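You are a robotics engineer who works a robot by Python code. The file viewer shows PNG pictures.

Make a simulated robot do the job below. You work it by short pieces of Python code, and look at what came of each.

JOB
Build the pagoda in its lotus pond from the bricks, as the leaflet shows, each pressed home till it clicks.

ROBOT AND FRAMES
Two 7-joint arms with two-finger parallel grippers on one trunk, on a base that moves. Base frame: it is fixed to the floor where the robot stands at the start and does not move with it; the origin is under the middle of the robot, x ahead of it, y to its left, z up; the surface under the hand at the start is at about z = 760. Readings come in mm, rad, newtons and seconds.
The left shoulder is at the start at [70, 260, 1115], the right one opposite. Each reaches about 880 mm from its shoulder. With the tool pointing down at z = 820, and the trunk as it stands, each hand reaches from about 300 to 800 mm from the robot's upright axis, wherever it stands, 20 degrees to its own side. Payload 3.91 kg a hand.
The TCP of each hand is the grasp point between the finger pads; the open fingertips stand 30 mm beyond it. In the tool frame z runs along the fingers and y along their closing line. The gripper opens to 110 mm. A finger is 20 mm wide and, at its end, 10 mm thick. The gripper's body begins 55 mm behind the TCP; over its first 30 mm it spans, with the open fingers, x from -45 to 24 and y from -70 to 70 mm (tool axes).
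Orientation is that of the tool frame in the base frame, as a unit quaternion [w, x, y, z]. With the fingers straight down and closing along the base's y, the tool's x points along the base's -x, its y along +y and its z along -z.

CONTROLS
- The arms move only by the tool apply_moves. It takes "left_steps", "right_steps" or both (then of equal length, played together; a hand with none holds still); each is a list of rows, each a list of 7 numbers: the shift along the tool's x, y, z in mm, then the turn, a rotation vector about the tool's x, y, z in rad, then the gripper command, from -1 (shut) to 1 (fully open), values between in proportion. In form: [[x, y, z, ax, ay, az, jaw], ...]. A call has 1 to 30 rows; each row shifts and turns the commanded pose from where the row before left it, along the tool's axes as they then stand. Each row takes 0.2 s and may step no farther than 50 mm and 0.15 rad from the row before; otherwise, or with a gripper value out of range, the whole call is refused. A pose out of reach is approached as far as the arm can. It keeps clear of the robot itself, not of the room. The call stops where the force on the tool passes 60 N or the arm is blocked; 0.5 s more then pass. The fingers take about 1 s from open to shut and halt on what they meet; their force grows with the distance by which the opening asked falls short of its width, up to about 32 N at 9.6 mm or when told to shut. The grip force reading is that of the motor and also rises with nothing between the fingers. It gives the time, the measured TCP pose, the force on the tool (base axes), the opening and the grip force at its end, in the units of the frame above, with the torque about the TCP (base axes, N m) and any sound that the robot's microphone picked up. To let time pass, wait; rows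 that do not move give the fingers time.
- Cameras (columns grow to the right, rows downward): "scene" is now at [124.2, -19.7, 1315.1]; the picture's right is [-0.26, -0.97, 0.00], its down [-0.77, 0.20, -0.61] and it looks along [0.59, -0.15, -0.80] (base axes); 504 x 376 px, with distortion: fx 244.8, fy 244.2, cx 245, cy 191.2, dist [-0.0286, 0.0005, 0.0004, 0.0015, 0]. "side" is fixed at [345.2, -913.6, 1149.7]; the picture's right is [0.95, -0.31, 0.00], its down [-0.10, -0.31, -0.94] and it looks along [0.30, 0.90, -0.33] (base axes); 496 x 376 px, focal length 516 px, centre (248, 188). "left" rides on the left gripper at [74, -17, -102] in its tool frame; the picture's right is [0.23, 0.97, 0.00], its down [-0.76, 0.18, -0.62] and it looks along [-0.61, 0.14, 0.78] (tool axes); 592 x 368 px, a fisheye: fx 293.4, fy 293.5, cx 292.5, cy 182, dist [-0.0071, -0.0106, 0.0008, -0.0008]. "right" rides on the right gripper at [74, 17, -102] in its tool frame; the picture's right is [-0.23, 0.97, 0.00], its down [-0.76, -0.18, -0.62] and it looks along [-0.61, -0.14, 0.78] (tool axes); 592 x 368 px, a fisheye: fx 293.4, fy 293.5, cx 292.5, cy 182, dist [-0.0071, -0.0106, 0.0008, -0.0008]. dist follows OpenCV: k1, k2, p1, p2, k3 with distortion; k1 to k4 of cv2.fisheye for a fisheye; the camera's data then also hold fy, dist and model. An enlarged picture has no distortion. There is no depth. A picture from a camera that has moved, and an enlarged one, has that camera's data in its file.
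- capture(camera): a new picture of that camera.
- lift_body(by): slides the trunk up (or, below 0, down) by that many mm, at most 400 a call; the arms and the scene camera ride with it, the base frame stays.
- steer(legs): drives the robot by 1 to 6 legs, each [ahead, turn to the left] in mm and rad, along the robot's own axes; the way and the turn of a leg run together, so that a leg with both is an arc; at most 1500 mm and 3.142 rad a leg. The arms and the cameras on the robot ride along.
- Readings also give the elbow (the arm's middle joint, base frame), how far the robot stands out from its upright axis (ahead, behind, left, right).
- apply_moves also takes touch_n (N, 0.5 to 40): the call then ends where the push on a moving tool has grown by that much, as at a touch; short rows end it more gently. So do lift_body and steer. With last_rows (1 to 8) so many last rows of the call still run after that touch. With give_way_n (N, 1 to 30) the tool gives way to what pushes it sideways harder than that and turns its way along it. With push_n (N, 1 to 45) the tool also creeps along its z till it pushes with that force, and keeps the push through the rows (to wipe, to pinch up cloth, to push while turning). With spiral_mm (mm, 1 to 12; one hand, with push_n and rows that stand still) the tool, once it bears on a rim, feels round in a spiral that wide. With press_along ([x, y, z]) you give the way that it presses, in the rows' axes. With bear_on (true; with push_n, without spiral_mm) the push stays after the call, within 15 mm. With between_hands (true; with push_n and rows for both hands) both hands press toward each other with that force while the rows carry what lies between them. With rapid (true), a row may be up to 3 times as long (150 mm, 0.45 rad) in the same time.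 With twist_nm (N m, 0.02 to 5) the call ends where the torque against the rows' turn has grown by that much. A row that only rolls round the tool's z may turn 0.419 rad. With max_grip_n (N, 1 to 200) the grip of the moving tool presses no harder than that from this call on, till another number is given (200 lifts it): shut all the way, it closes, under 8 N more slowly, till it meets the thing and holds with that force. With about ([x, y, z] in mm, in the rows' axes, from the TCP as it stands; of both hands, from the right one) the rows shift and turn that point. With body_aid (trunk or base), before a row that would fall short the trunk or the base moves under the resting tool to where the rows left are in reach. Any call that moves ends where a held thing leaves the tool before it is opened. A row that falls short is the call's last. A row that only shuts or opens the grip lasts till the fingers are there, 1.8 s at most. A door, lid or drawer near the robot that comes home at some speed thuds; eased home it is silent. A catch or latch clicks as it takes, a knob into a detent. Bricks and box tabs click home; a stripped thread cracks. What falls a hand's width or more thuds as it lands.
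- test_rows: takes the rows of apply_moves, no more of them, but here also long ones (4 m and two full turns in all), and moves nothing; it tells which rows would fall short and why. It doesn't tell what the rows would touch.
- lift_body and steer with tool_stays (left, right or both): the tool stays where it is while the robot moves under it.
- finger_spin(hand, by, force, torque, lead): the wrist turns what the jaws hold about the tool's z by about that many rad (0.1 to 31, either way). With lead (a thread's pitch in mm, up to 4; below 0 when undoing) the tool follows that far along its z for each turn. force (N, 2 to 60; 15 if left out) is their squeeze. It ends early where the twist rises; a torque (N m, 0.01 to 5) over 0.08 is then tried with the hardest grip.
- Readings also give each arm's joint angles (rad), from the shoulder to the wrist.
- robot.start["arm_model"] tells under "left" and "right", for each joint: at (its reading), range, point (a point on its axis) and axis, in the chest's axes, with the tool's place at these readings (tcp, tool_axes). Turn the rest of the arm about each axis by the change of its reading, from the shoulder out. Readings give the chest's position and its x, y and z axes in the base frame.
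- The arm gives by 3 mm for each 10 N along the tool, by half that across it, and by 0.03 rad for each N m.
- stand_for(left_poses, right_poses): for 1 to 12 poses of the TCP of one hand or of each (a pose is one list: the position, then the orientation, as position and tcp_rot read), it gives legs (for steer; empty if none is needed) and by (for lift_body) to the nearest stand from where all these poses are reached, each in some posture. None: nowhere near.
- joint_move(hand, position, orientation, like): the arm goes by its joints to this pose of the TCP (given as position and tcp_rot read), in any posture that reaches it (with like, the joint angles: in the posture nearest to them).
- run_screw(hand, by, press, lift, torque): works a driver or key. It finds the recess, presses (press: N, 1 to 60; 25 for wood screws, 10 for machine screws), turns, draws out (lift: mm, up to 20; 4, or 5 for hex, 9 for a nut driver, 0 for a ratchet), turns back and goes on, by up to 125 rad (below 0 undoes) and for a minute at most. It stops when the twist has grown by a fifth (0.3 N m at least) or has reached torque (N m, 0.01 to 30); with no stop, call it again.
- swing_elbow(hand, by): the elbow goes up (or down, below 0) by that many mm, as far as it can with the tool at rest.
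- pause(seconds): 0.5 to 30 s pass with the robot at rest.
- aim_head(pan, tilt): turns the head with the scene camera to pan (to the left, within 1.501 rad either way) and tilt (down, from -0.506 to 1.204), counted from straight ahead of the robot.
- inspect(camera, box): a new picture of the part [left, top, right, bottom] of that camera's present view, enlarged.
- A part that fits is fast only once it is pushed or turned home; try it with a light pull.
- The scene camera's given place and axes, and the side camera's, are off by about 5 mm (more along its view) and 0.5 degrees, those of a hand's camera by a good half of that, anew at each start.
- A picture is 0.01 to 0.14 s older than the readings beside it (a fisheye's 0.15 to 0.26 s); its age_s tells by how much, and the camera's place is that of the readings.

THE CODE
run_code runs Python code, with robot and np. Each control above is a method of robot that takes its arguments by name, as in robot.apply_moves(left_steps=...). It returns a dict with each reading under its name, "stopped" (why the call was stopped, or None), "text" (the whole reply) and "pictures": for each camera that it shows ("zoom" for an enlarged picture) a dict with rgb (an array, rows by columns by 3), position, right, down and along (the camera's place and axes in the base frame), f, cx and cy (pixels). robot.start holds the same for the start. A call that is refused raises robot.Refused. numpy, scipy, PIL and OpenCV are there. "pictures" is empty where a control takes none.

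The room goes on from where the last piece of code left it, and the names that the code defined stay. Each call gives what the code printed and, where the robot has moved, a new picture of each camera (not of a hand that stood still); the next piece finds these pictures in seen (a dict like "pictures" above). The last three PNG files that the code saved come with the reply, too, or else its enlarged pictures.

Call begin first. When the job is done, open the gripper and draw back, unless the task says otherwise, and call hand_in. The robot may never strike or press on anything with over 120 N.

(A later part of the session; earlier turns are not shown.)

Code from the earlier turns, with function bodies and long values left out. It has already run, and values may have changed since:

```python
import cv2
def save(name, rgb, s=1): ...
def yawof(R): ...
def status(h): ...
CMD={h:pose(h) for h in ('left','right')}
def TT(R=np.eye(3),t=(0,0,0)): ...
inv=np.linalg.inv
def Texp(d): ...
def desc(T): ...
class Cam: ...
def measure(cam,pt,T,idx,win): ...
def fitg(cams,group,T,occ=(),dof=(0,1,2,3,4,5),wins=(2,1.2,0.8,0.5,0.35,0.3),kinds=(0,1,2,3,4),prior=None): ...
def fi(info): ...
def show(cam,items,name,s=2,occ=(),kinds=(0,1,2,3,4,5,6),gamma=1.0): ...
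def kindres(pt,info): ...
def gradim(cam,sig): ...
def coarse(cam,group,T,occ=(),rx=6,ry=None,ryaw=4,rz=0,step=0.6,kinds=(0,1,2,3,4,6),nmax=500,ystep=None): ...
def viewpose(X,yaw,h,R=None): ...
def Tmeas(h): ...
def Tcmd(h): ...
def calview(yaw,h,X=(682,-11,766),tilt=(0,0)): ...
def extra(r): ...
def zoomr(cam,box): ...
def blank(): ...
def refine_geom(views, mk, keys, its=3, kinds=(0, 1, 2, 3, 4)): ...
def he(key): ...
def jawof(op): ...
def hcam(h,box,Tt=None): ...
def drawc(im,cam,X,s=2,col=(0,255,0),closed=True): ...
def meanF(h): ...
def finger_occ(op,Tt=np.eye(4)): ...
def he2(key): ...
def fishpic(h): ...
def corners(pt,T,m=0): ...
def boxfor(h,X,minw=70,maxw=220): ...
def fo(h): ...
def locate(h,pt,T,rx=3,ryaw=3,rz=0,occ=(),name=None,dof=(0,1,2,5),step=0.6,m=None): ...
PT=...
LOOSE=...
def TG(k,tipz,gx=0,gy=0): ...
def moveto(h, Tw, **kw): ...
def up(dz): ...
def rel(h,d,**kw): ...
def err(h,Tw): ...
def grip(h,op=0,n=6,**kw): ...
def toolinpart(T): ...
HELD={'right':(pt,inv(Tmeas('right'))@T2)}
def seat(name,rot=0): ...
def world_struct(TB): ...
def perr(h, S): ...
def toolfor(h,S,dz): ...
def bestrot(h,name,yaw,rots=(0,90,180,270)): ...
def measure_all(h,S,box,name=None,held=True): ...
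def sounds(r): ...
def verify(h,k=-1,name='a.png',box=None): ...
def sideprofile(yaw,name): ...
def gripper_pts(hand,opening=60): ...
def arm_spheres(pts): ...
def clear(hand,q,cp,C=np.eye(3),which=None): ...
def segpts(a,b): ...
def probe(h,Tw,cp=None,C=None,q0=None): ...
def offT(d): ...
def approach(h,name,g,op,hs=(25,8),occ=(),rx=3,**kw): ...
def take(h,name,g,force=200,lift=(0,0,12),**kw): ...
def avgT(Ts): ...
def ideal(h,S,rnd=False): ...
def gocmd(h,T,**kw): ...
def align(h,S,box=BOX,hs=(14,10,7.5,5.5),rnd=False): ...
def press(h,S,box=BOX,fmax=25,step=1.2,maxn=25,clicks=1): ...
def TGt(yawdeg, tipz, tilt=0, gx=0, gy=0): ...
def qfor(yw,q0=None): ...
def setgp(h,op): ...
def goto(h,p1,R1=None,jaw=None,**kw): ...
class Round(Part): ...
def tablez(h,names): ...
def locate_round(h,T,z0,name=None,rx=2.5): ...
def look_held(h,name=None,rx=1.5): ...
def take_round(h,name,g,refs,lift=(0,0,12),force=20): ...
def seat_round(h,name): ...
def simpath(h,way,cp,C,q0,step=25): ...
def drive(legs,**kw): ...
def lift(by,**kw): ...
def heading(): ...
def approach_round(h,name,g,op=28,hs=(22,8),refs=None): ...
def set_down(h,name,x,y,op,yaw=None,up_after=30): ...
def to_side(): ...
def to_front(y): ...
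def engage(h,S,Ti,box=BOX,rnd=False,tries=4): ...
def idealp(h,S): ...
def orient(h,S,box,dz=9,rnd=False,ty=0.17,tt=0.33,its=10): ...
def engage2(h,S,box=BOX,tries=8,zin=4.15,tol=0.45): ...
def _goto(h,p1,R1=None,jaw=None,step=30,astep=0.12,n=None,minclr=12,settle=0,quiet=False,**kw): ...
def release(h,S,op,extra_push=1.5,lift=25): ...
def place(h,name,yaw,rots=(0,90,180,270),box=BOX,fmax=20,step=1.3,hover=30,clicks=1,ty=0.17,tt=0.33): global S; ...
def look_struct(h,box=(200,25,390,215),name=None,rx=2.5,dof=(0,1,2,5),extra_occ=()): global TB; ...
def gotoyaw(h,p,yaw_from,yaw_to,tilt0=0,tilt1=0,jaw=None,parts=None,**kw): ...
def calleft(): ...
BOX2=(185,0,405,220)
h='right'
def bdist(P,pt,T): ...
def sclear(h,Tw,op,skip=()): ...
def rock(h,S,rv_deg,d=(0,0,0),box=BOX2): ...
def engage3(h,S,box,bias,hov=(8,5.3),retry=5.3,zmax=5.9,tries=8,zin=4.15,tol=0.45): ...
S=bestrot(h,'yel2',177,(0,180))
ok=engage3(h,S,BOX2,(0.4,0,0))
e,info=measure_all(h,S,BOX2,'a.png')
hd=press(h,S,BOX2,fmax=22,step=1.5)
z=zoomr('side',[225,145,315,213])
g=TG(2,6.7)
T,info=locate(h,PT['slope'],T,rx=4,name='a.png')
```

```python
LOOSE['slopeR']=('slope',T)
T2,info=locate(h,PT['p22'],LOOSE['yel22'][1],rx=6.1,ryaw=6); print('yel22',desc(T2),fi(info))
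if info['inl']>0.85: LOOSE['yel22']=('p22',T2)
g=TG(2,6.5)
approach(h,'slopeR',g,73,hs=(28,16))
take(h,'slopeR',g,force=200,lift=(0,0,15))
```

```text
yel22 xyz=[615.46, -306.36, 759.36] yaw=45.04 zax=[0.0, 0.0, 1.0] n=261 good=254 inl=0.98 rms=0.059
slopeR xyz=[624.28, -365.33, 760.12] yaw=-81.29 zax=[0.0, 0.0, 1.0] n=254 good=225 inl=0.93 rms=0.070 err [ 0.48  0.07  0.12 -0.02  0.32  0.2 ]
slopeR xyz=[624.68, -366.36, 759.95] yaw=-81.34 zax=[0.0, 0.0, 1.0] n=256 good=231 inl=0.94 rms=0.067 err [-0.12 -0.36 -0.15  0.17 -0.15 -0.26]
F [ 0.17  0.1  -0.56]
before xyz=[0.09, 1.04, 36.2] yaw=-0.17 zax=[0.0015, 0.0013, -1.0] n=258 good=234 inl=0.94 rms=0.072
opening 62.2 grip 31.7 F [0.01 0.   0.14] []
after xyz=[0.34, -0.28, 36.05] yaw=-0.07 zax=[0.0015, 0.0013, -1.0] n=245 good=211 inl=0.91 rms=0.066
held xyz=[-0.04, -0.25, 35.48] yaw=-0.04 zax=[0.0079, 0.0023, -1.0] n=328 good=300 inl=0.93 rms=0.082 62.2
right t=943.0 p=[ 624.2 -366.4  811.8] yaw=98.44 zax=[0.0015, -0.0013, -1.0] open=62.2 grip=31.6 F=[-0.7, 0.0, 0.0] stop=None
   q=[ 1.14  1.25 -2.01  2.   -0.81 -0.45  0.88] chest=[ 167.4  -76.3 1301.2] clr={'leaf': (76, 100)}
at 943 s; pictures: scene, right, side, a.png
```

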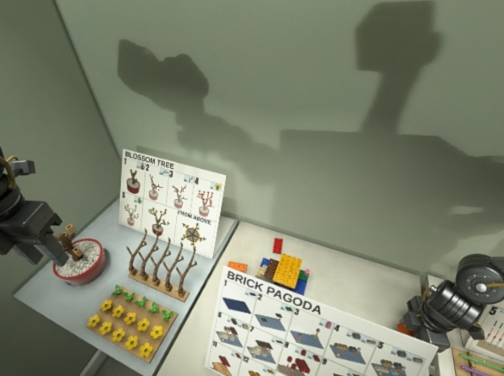

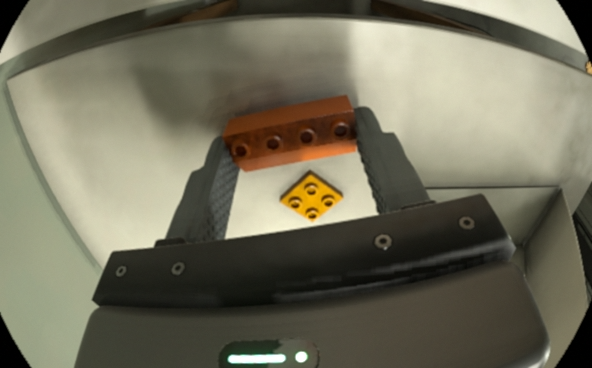

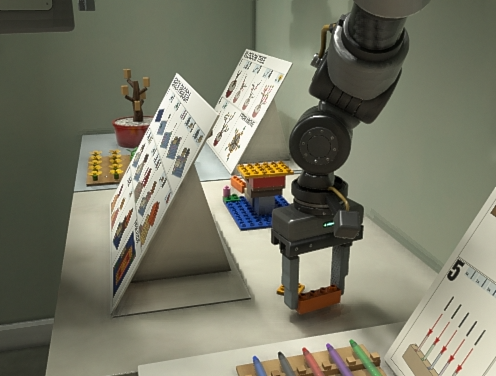

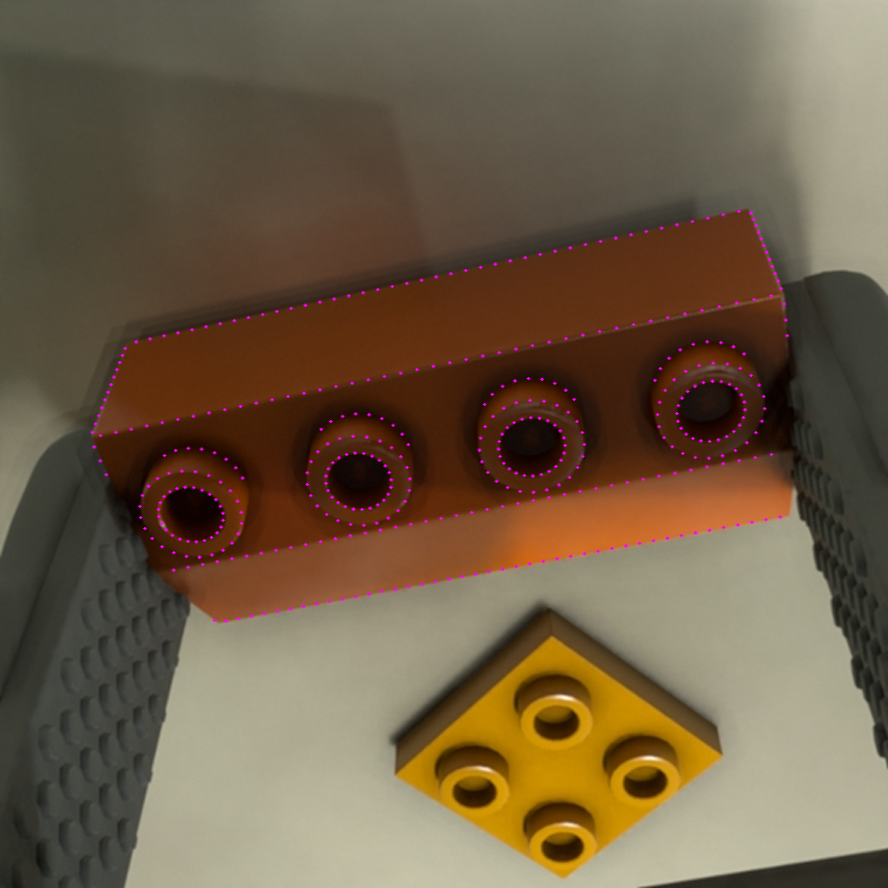

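```python
rel(h,(10,0,60),step=20)
goto(h,(675,-230,945),90)
S=seat('slope1',0); Tw=toolfor(h,S,50); print(desc(Tw),yawof(Tw[:3,:3]))
moveto(h,Tw); moveto(h,toolfor(h,S,28),settle=3,step=10); status(h)
T,info=look_held(h); print(desc(inv(HELD[h][1])),fi(info))
T,info=look_struct(h,BOX2,rx=4,name='c.png'); print(desc(T),fi(info))
moveto(h,toolfor(h,S,15),settle=3,step=8)
ok=orient(h,S,BOX2,tt=0.28) and engage2(h,S,BOX2); print(ok)
e,info=measure_all(h,S,BOX2,'a.png'); print(e,meanF(h),desc(inv(HELD[h][1])))
z=zoomr('side',[225,135,315,203]); save('b.png',z['rgb'],1.5)
```

```text
xyz=[680.74, -4.87, 940.08] yaw=-92.99 zax=[0.0019, -0.008, -1.0] 87.00967515568412
right t=949.3 p=[680.5  -5.1 918.4] yaw=87.08 zax=[0.0026, -0.0086, -1.0] open=62.2 grip=31.6 F=[-0.8, -0.6, 0.5] stop=None
   q=[ 1.54  0.33 -1.94  1.71 -1.21 -0.08  1.85] chest=[ 166.8  -75.1 1296. ] clr={'wall': (74, 100)}
xyz=[-0.2, -0.23, 35.29] yaw=-0.06 zax=[0.0111, 0.0029, -0.9999] n=328 good=309 inl=0.96 rms=0.075
xyz=[681.17, -6.17, 759.45] yaw=-93.65 zax=[0.0, 0.0, 1.0] n=1226 good=1043 inl=0.87 rms=0.083
orient [-0.98  0.06 15.87 -0.09  0.16 -0.22] n=1152 good=945 inl=0.84 rms=0.083
orient [ 0.23  0.42  8.69 -0.2  -0.38  0.36] n=1184 good=967 inl=0.84 rms=0.080
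orient [ 0.43 -0.09  8.43 -0.14 -0.27  0.11] n=1191 good=1020 inl=0.87 rms=0.076
hover [ 0.27 -0.06  8.34 -0.15 -0.28  0.14] n=1190 good=1019 inl=0.87 rms=0.079 [-0.29 -0.46 -0.17]
hover [-0.83 -0.42  5.98 -0.12 -0.27  0.1 ] n=1180 good=1021 inl=0.88 rms=0.077 [ 0.13  0.11 -0.61]
engage [ 0.07 -0.1   4.35 -0.14 -0.25  0.03] [ 0.12 -0.59  2.81] []
engage [ 0.17 -0.09  4.39 -0.09 -0.01 -0.02] [ 1.22 -0.72  4.5 ] []
engage [ 0.14 -0.09  4.43 -0.15 -0.09  0.05] [0.75 0.21 2.55] []
engage [ 0.14 -0.08  4.5  -0.22 -0.17  0.01] [-0.06 -0.78  2.98] []
engage [ 0.17 -0.08  4.46 -0.07 -0.01 -0.03] [ 1.28 -0.28  3.77] []
engage [ 0.12 -0.07  4.36 -0.23 -0.17  0.06] [-0.38 -0.45  3.87] []
engage [ 0.15 -0.08  4.4  -0.16 -0.08  0.04] [1.15 0.23 2.49] []
engage [ 0.14 -0.07  4.37 -0.21 -0.16  0.03] [ 0.05 -0.69  4.7 ] []
False
[-0.48  0.2   7.07 -0.3  -0.26  0.05] [ 0.    0.1  -0.53] xyz=[-0.28, -0.25, 35.17] yaw=-0.14 zax=[0.0124, 0.0058, -0.9999]
at 976 s; pictures: scene, right, side, c.png, a.png, b.png
```

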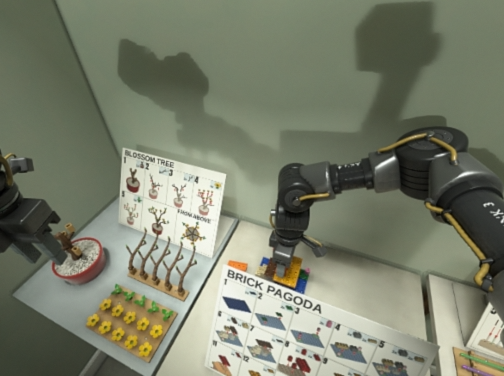

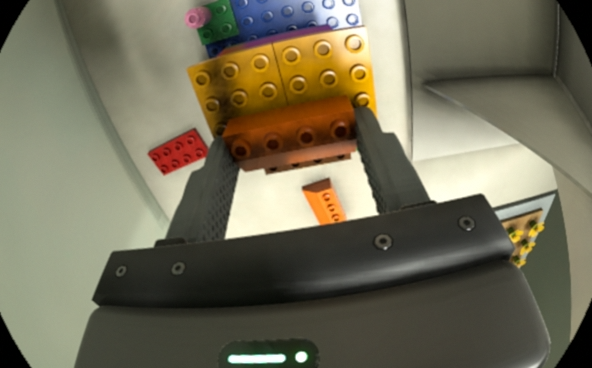

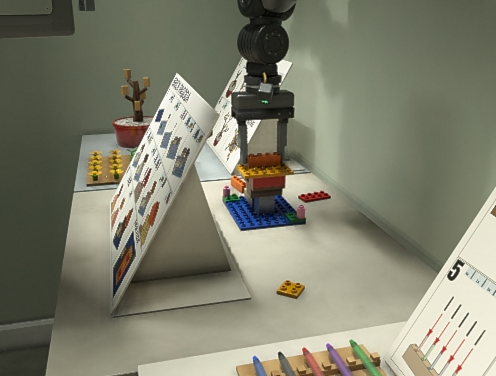

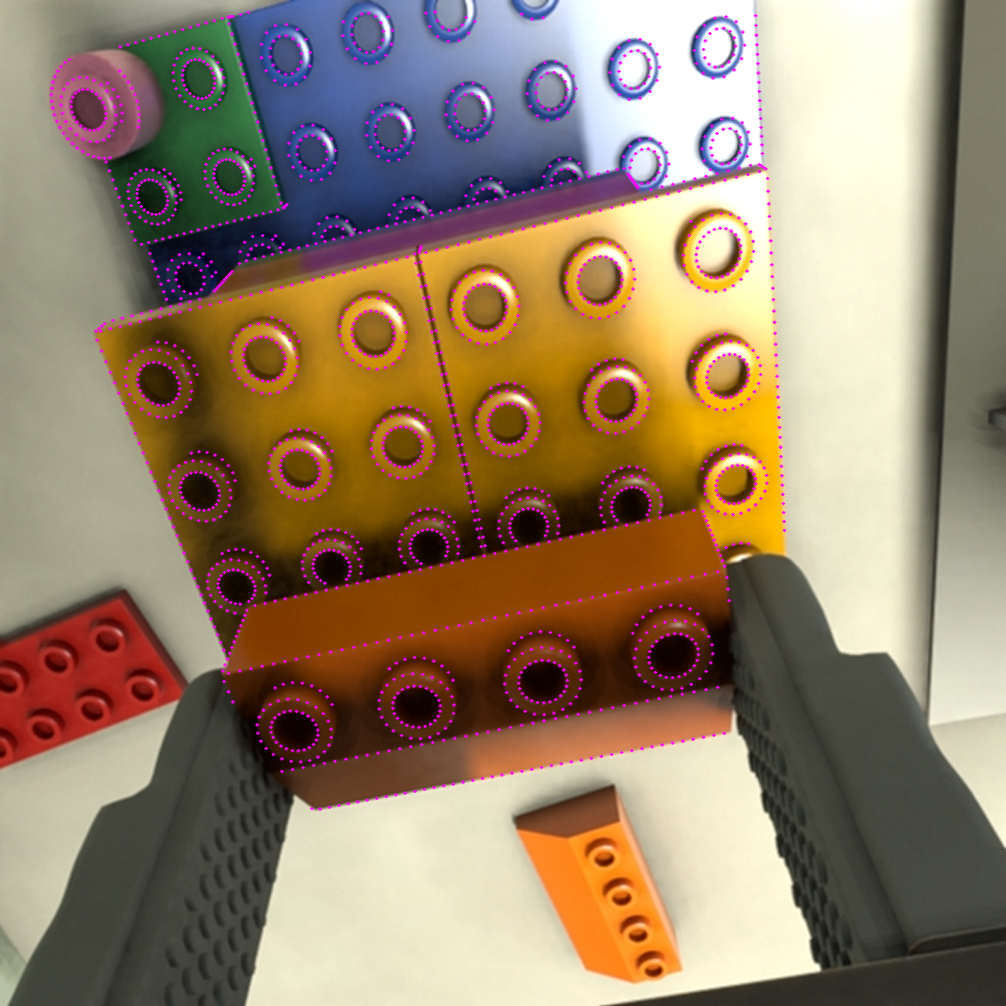

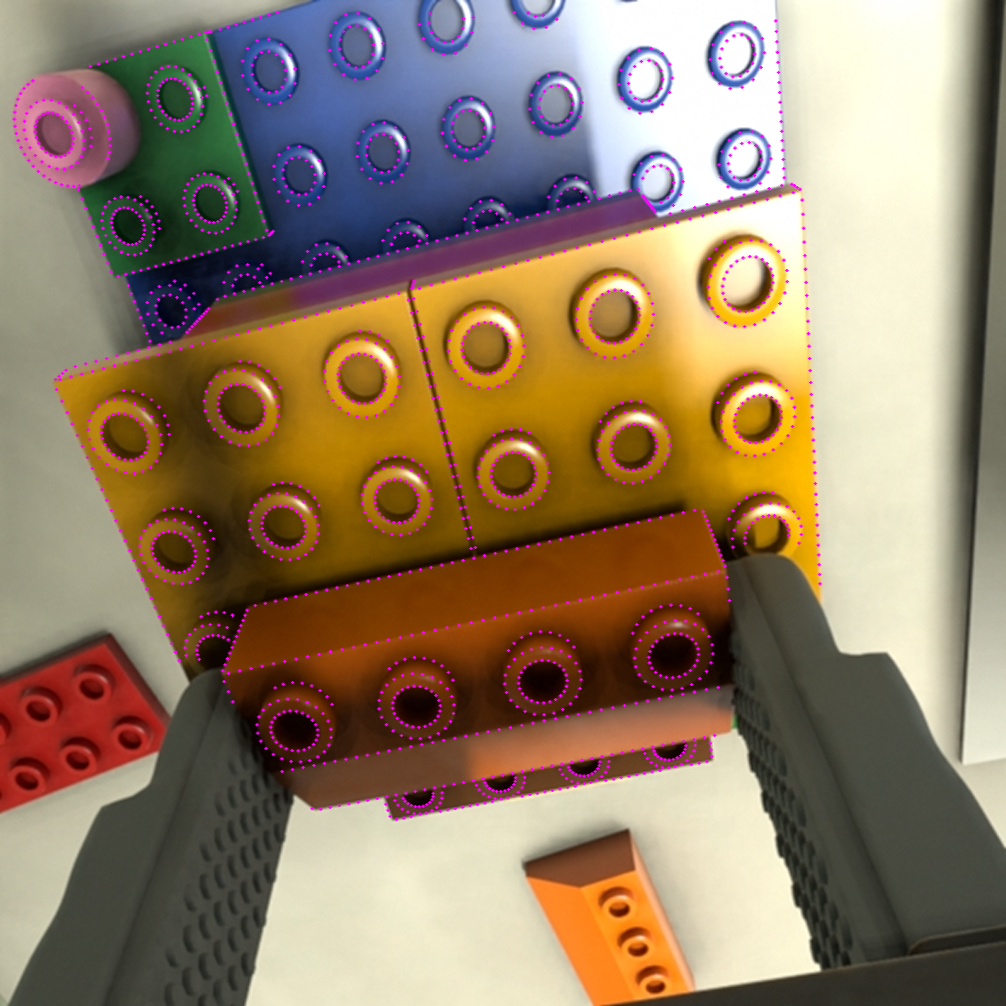

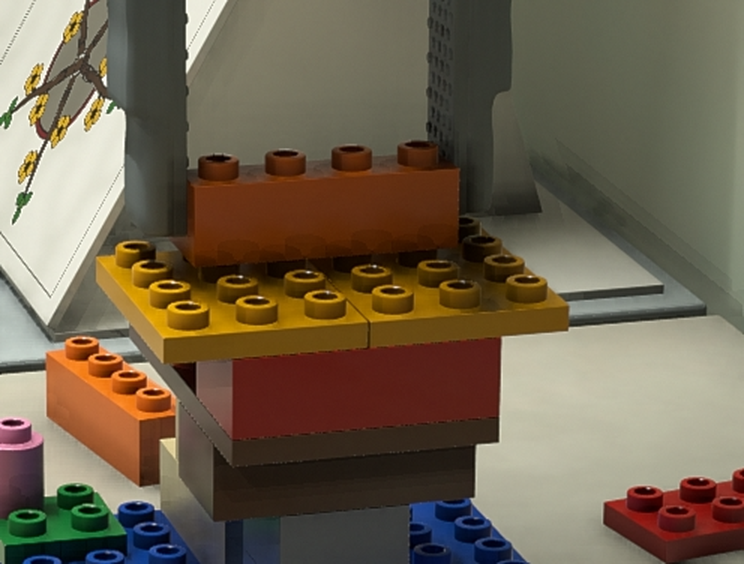

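```python
ok=engage2(h,S,BOX2,zin=4.6,tol=0.3); print(ok)
if ok: hd=press(h,S,BOX2,fmax=27,step=1.8); print(hd)
status(h)
z=zoomr('side',[225,135,315,203]); save('b.png',z['rgb'],1.5)
```

```text
hover [ 0.99 -0.34  6.73 -0.31 -0.26  0.02] n=1212 good=1047 inl=0.88 rms=0.079 [-0.08  0.22 -0.28]
hover [-0.03 -0.71  5.49 -0.28 -0.27  0.01] n=1200 good=1035 inl=0.88 rms=0.080 [ 0.54  0.05 -0.02]
engage [ 0.14 -0.07  4.37 -0.21 -0.16  0.07] [ 0.14 -0.86  4.99] []
True
0 F [-0.2  -0.96  7.54] tq [-0.03, -0.01, 0.0] e [ 0.14 -0.05  4.18 -0.21 -0.17  0.06] Hz 35.2 []
1 F [-0.08 -1.81 12.22] tq [-0.02, -0.04, -0.05] e [ 0.13 -0.06  4.02 -0.21 -0.17  0.08] Hz 35.2 []
2 F [ 0.08 -2.22 14.21] tq [-0.06, 0.02, 0.0] e [ 0.1  -0.06  3.79 -0.02 -0.16  0.  ] Hz 35.2 []
3 F [ 0.03 -2.54 18.65] tq [-0.05, 0.01, -0.01] e [ 0.11 -0.08  3.69 -0.04 -0.14  0.03] Hz 35.2 []
4 F [ 0.29 -2.2  18.2 ] tq [-0.1, 0.02, 0.02] e [-0.08 -0.02  1.43  0.    0.05 -0.02] Hz 35.4 []
5 F [ 0.22 -3.13 21.24] tq [-0.07, -0.03, 0.01] e [ 0.11 -0.06  1.16 -0.04  0.13  0.04] Hz 35.2 []
6 F [ 0.15 -2.3  25.02] tq [0.03, 0.02, -0.03] e [ 0.16 -0.05  1.09  0.01  0.34  0.04] Hz 35.2 ['heard: click']
['heard: click']
right t=986.5 p=[679.3  -7.3 891.4] yaw=86.27 zax=[0.0054, -0.0087, -0.9999] open=62.2 grip=32.1 F=[-0.1, -2.0, 25.8] stop=None
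   q=[ 1.49  0.32 -1.97  1.66 -1.17 -0.11  1.83] chest=[ 163.8  -75.3 1295.6] clr={}
at 987 s; pictures: scene, right, side, b.png
```

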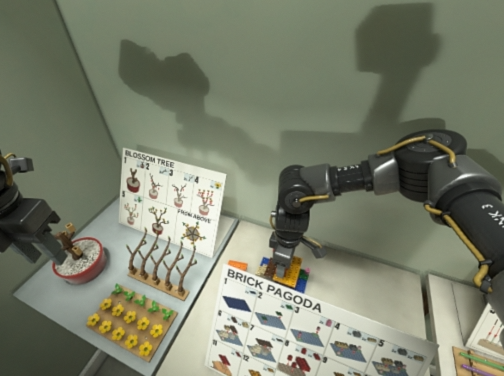

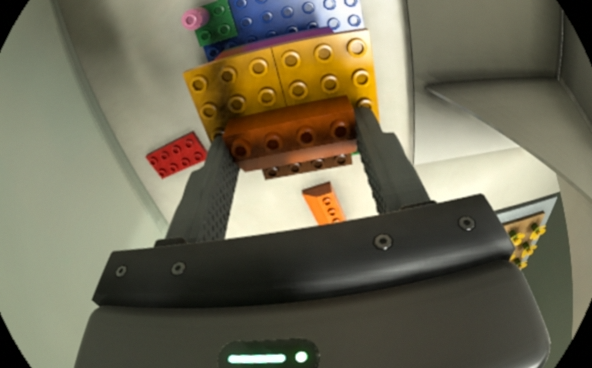

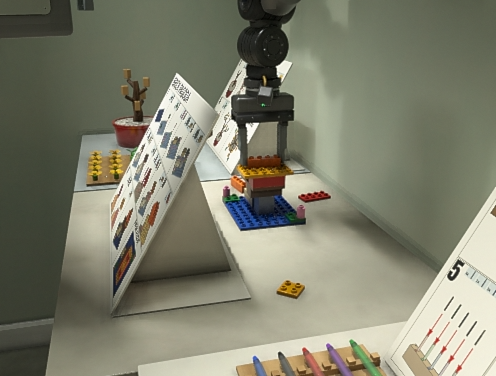

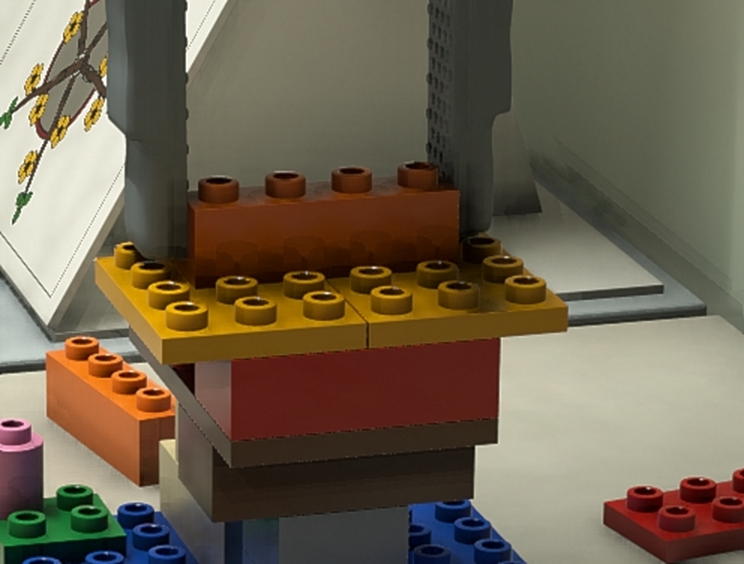

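```python
release(h,S,72,extra_push=1.8,lift=35); verify(h,name='a.png'); del LOOSE['slopeR']
z=zoomr('side',[225,135,315,203]); save('b.png',z['rgb'],1.5)
T=LOOSE['slopeL'][1]
for k in (0,2):
    g=TG(k,6.5)
    for dz in (150,100,45,0):
        Tw=offT(dz)@T@g; setgp(h,73); yw=yawof(Tw[:3,:3])%360; print(k,Tw[:3,3].round(),round(yw),probe(h,Tw,q0=qfor(yw)),sclear(h,Tw,73,['slopeL']))
```

```text
extra [ 0.17 -3.9  29.72] []
unload [-0.09 -1.18  6.74] []
unload [-0.24 -0.77  2.23] []
opening 72.6 grip 0.0 F [-0.01 -0.37  1.03] []
verify: struct xyz=[681.23, -6.33, 759.5] yaw=-93.52 zax=[0.0, 0.0, 1.0] n=1466 good=1219 inl=0.84 rms=0.084 | part off [ 0.15 -0.03  0.3 ] [0.   0.   0.04] n=212 good=202 inl=0.97 rms=0.073
0 [689. 142. 947.] 187 (True, array([ 1.57, -0.05, -1.92,  1.17, -1.24,  0.13, -0.02]), {}) {'struct': 92.3, 'table': 156.8}
0 [689. 142. 897.] 187 (True, array([ 1.48, -0.08, -1.96,  1.07, -1.18,  0.1 , -0.07]), {'blossom': (110, 51)}) {'struct': 61.7, 'table': 106.8}
0 [689. 142. 842.] 187 (True, array([ 1.37, -0.12, -2.01,  0.92, -1.12,  0.08, -0.15]), {'blossom': (89, 33)}) {'struct': 30.5, 'table': 51.8}
0 [689. 142. 797.] 187 (True, array([ 1.27, -0.18, -2.07,  0.75, -1.06,  0.11, -0.23]), {'blossom': (73, 24)}) {'struct': 15.0, 'table': 6.8}
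2 [689. 142. 947.] 7 (True, array([ 1.44, -0.03, -1.63,  1.08, -1.46, -0.09,  2.99]), {'leaf': (120, 47)}) {'struct': 92.3, 'table': 156.8}
2 [689. 142. 897.] 7 (True, array([ 1.4 , -0.06, -1.77,  1.01, -1.32, -0.05,  2.97]), {'leaf': (106, 46), 'blossom': (110, 51)}) {'struct': 61.7, 'table': 106.8}
2 [689. 142. 842.] 7 (True, array([ 1.35, -0.12, -1.96,  0.9 , -1.15,  0.04,  2.96]), {'blossom': (89, 33)}) {'struct': 30.5, 'table': 51.8}
2 [689. 142. 797.] 7 (True, array([ 1.26, -0.17, -2.01,  0.73, -1.09,  0.07,  2.87]), {'blossom': (73, 24)}) {'struct': 15.0, 'table': 6.8}
at 994 s; pictures: scene, right, side, a.png, b.png
```

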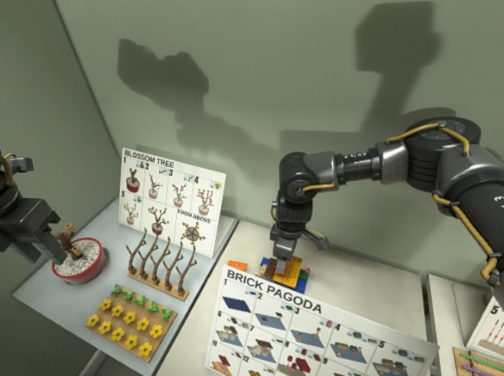

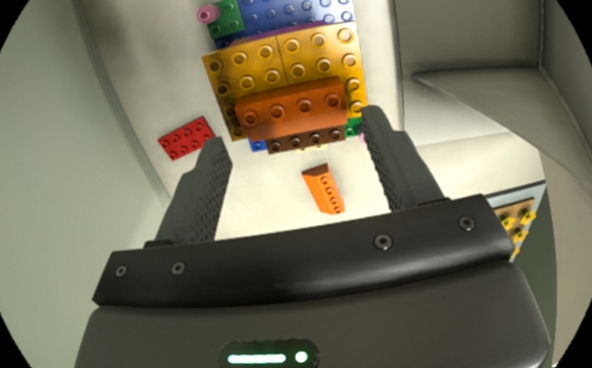

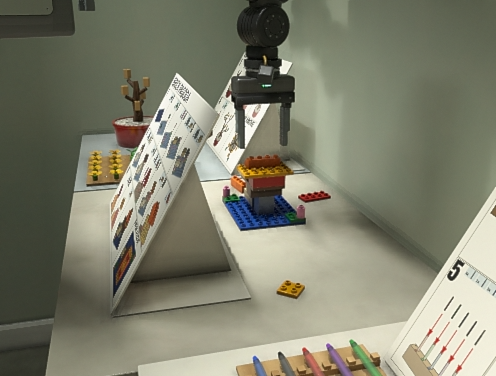

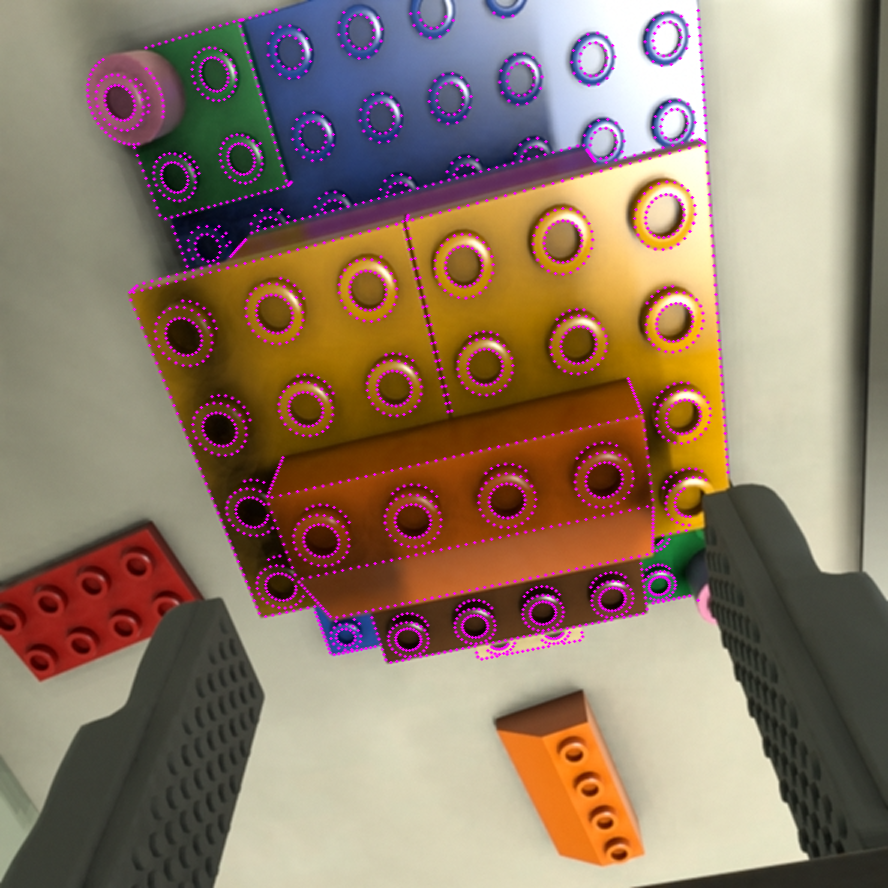

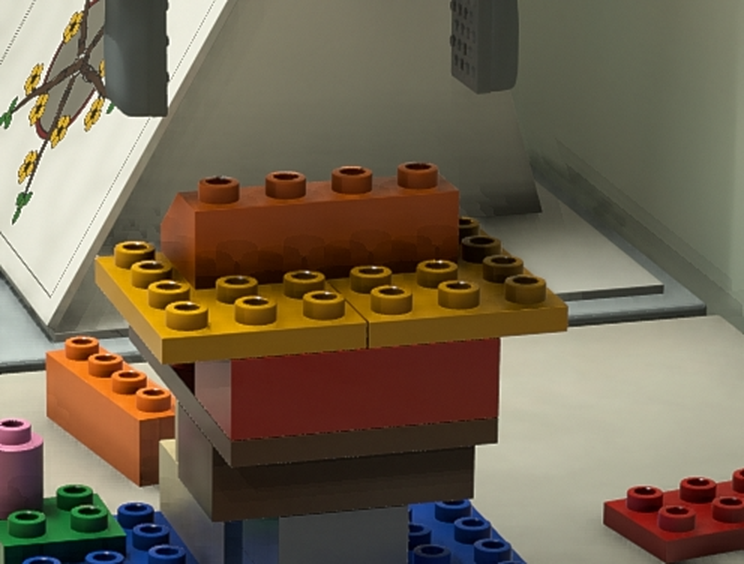

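```python
goto(h,(682,-5,965),87)
gotoyaw(h,(689,120,960),87,187,jaw=jawof(72))
g=TG(0,6.8); T=LOOSE['slopeL'][1]
moveto(h,offT(110)@T@g); moveto(h,offT(50)@T@g,settle=3,step=20); status(h)
T,info=locate(h,PT['slope'],T,rx=4,name='a.png'); print(desc(T),fi(info))
```

```text
right t=1001.6 p=[687.4 142.2 846.9] yaw=-173.35 zax=[0.0019, 0.0021, -1.0] open=72.6 grip=0.0 F=[-0.3, -0.1, 0.1] stop=None
   q=[ 1.46 -0.15 -2.23  1.03 -0.95  0.22  0.03] chest=[ 166.9  -74.6 1295.9] clr={'blossom': (92, 35), 'branches': (127, 69)}
xyz=[687.15, 142.43, 759.55] yaw=-173.58 zax=[0.0, 0.0, 1.0] n=233 good=216 inl=0.97 rms=0.076
at 1002 s; pictures: scene, right, side, a.png
```

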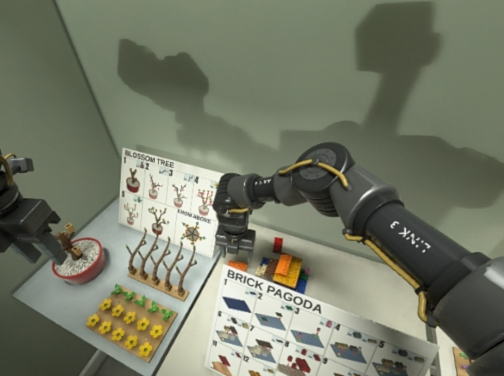

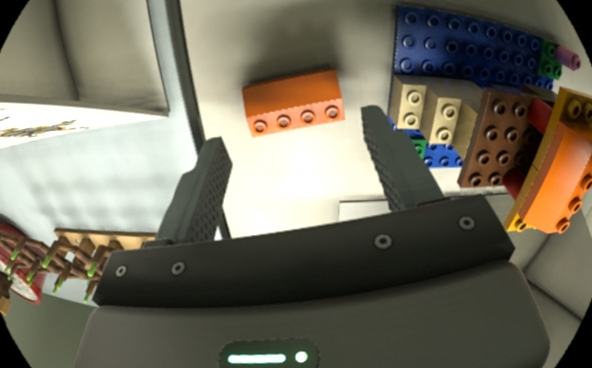

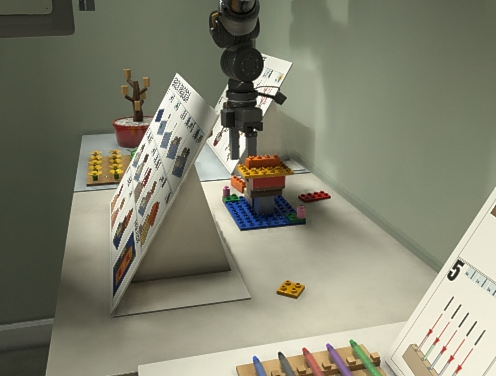

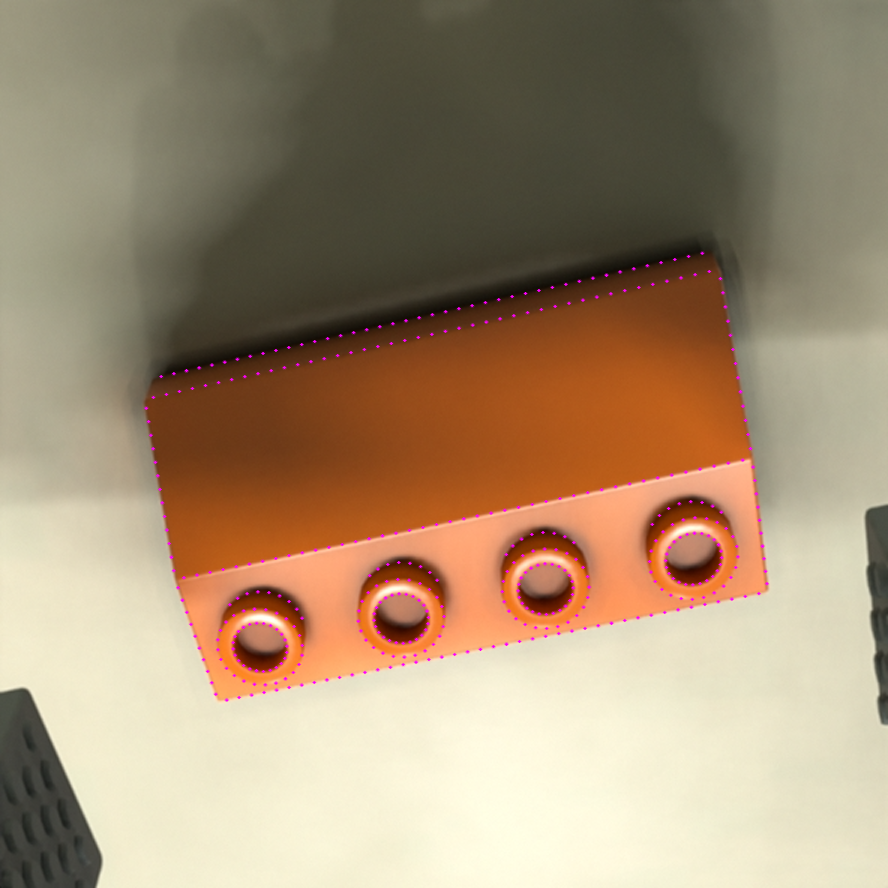

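```python
LOOSE['slopeL']=('slope',T)
approach(h,'slopeL',g,72,hs=(30,17))
take(h,'slopeL',g,force=200,lift=(0,0,15))
```

```text
slopeL xyz=[687.99, 141.26, 759.35] yaw=-173.58 zax=[0.0, 0.0, 1.0] n=234 good=200 inl=0.92 rms=0.061 err [ 0.19 -0.04  0.25 -0.12  0.11 -0.23]
slopeL xyz=[686.99, 141.5, 760.18] yaw=-173.42 zax=[0.0, 0.0, 1.0] n=227 good=195 inl=0.95 rms=0.065 err [-0.61 -0.5  -0.72 -0.13  0.22  0.28]
F [ 0.15  0.11 -0.35]
before xyz=[-0.05, 0.14, 35.53] yaw=179.66 zax=[0.002, -0.0001, -1.0] n=221 good=204 inl=0.93 rms=0.073
opening 62.6 grip 31.9 F [-0.05  0.12  0.28] []
after xyz=[-0.38, 0.2, 35.49] yaw=179.93 zax=[0.006, -0.0004, -1.0] n=202 good=184 inl=0.96 rms=0.065
held xyz=[-0.58, 0.2, 35.57] yaw=179.94 zax=[0.0127, 0.0012, -0.9999] n=290 good=226 inl=0.84 rms=0.065 62.6
right t=1009.0 p=[687.7 141.4 810.1] yaw=-173.46 zax=[-0.0059, -0.0023, -1.0] open=62.6 grip=31.4 F=[0.8, -0.7, 0.0] stop=None
   q=[ 1.34 -0.17 -2.15  0.85 -1.01  0.16 -0.12] chest=[ 167.8  -75.6 1296.2] clr={'blossom': (78, 33), 'branches': (108, 64)}
at 1009 s; pictures: scene, right, side, a.png
```

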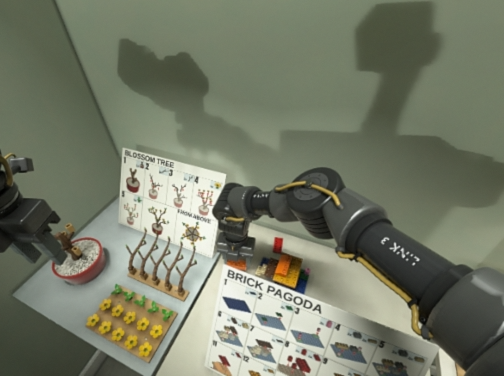

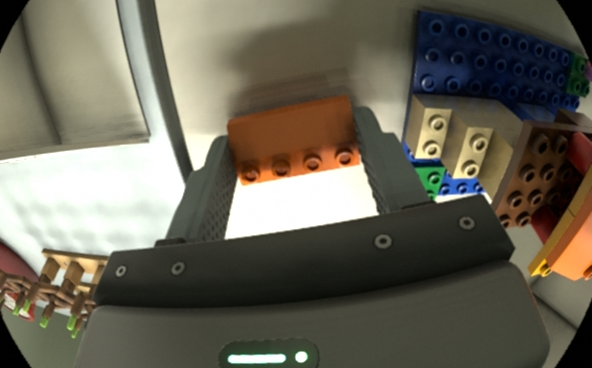

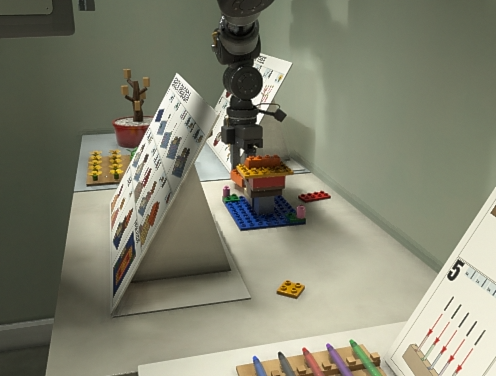

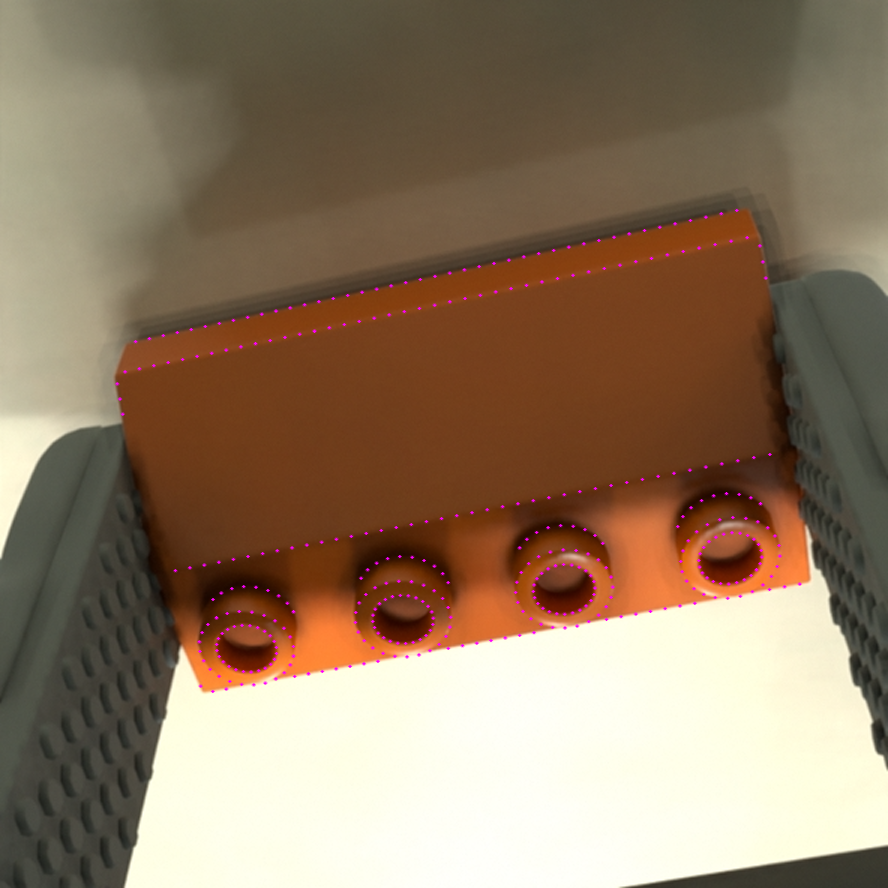

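```python
def orient2(h,S,box,dz,bias,ty=0.17,tt=0.33,its=10,aim=(0,0,0)):
    I=[]; A=Texp([0,0,0,*np.radians(aim)]); aim=np.array(aim,float)
    for i in range(its):
        e,info=measure_all(h,S,box); I.append(ideal(h,S@A)); print('orient',e,fi(info),meanF(h)); d=e[3:]-aim
        if abs(d[2])<ty and np.abs(d[:2]).max()<tt and i>0: return True
        Tn=TT(t=np.array(bias,float)+[0,0,dz])@avgT(I[-4:]); ang=np.degrees(np.linalg.norm(cv2.Rodrigues(CMD[h][1].T@Tn[:3,:3])[0]))
        if ang<0.6 and i>0:
            sg=(-1)**i; gocmd(h,up(1.5)@Tn@Texp([0,0,0,0.008*sg,0.008*sg,0.014*sg]),settle=1)
        gocmd(h,Tn,settle=3,step=6)
    return False
rel(h,(0,0,150),step=25)
gotoyaw(h,(682,-36,960),187,87)
S=seat('slope2',180); Tw=toolfor(h,S,34); print(desc(Tw),yawof(Tw[:3,:3]))
moveto(h,TT(t=(0,-2,0))@Tw,settle=3,step=10); status(h)
T,info=look_held(h); print(desc(inv(HELD[h][1])),fi(info))
T,info=look_struct(h,BOX2,rx=4,name='a.png'); print(desc(T),fi(info))
print(orient2(h,S,BOX2,27,(0,-2.2,0),tt=0.5,ty=0.3))
z=zoomr('side',[225,125,315,193]); save('b.png',z['rgb'],1.5)
```

```text
xyz=[677.38, -39.78, 924.68] yaw=-93.67 zax=[-0.0004, 0.0128, -0.9999] 86.3325734623114
right t=1016.6 p=[677.1 -41.1 924.7] yaw=86.35 zax=[-0.0026, 0.0057, -1.0] open=62.6 grip=32.2 F=[0.2, 0.5, -0.3] stop=None
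   q=[ 1.57  0.43 -1.97  1.84 -1.18 -0.11  1.88] chest=[ 166.6  -75.7 1294.1] clr={'wall': (67, 100)}
xyz=[-0.67, 0.14, 35.46] yaw=-179.98 zax=[0.0172, 0.0019, -0.9998] n=290 good=272 inl=0.95 rms=0.070
xyz=[680.66, -6.43, 760.42] yaw=-93.50 zax=[0.0, 0.0, 1.0] n=1262 good=997 inl=0.81 rms=0.100
orient [-2.59  1.33 32.82  0.04  0.75 -0.17] n=1262 good=993 inl=0.81 rms=0.099 [-0.07  0.17  0.2 ]
orient [-2.32 -1.15 27.34 -0.05 -0.21 -0.17] n=1245 good=919 inl=0.77 rms=0.103 [-0.16 -0.14  0.13]
True
at 1018 s; pictures: scene, right, side, a.png, b.png
```

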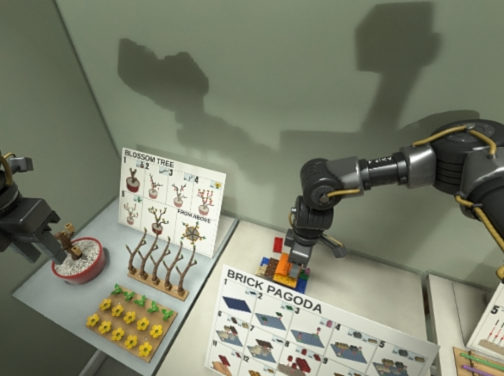

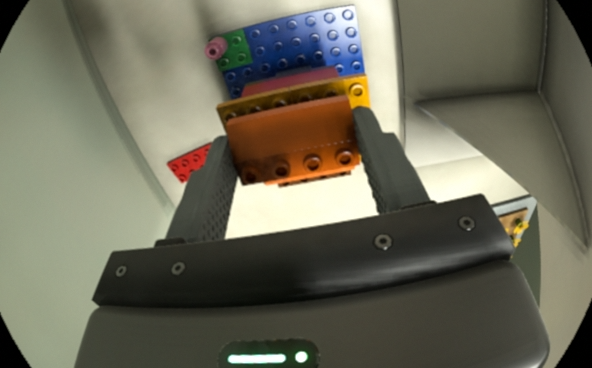

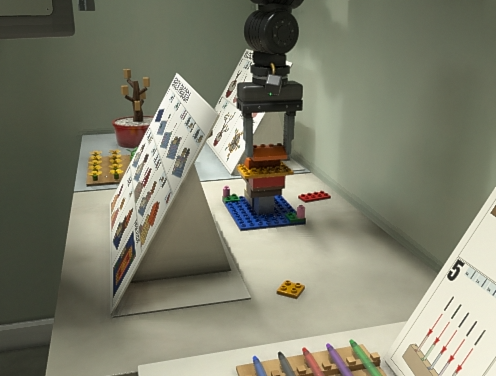

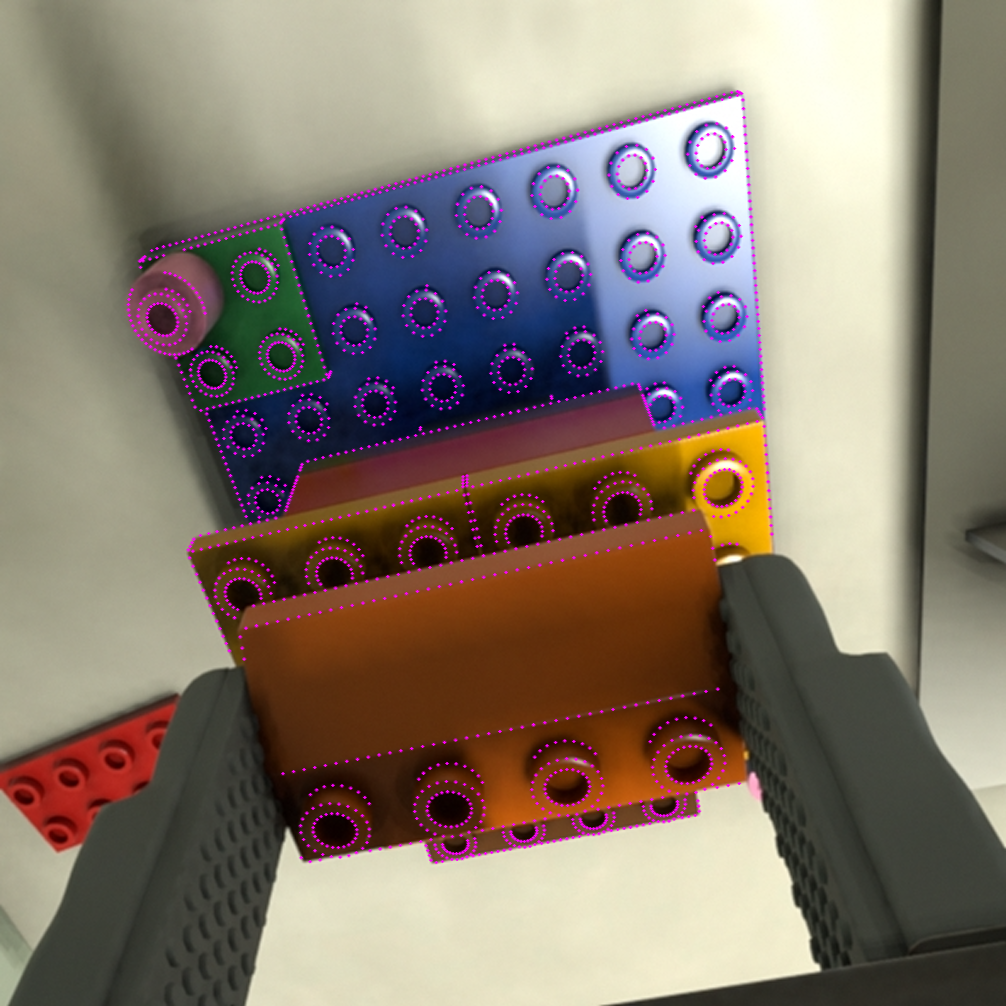

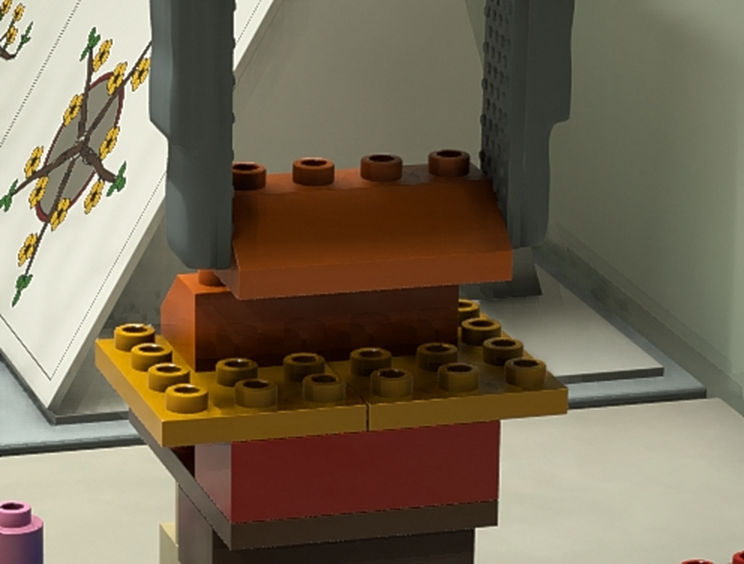

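```python
goto(h,idealp(h,S)+[0,-2.2,14],settle=3,step=4); print(measure_all(h,S,BOX2)[0],meanF(h))
print(orient2(h,S,BOX2,10,(0,-2.2,0),tt=0.28,ty=0.17,aim=(0,0.5,0)))
ok=engage3(h,S,BOX2,(0,-0.5,0),hov=(8.5,6.2),retry=6.4,zmax=8,tries=5,zin=4.55,tol=0.35); print(ok)
e,info=measure_all(h,S,BOX2,'a.png'); print(e,meanF(h),desc(inv(HELD[h][1])))
z=zoomr('side',[225,135,315,203]); save('b.png',z['rgb'],1.5)
```

```text
[-2.41  0.34 13.31 -0.04 -0.14 -0.17] [ 0.18  0.37 -0.13]
orient [-2.41  0.36 13.33 -0.02 -0.12 -0.15] n=1246 good=962 inl=0.78 rms=0.099 [ 0.18  0.37 -0.13]
orient [-2.17  0.35 10.18 -0.41  0.3  -0.23] n=1251 good=935 inl=0.75 rms=0.104 [ 0.03  0.31 -0.2 ]
orient [-1.9  -0.23 10.83  0.14  0.38  0.29] n=1249 good=1050 inl=0.85 rms=0.090 [ 0.19 -0.12  0.42]
orient [-2.76 -0.93 10.58 -0.04  0.21  0.08] n=1256 good=1015 inl=0.81 rms=0.085 [-0.01  0.2   0.14]
orient [-1.57 -0.54  9.74  0.02  0.6   0.11] n=1244 good=950 inl=0.77 rms=0.102 [-0.16 -0.31 -0.09]
True
hover [-0.7   0.69  8.55  0.06  0.67  0.12] n=1244 good=916 inl=0.74 rms=0.103 [-0.09  0.21 -0.31]
hover [-0.26 -0.26  6.32  0.06  0.68  0.11] n=1247 good=894 inl=0.73 rms=0.101 [ 0.03 -0.36  0.22]
engage [ 0.17 -0.28  3.09  0.04  0.69 -0.07] [ 0.4  -0.21  2.33] []
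True
[ 0.15 -0.27  3.17  0.06  0.71 -0.04] [ 0.4  -0.21  2.33] xyz=[-0.8, 0.14, 35.49] yaw=-179.94 zax=[0.0221, 0.0036, -0.9997]
at 1028 s; pictures: scene, right, side, a.png, b.png
```

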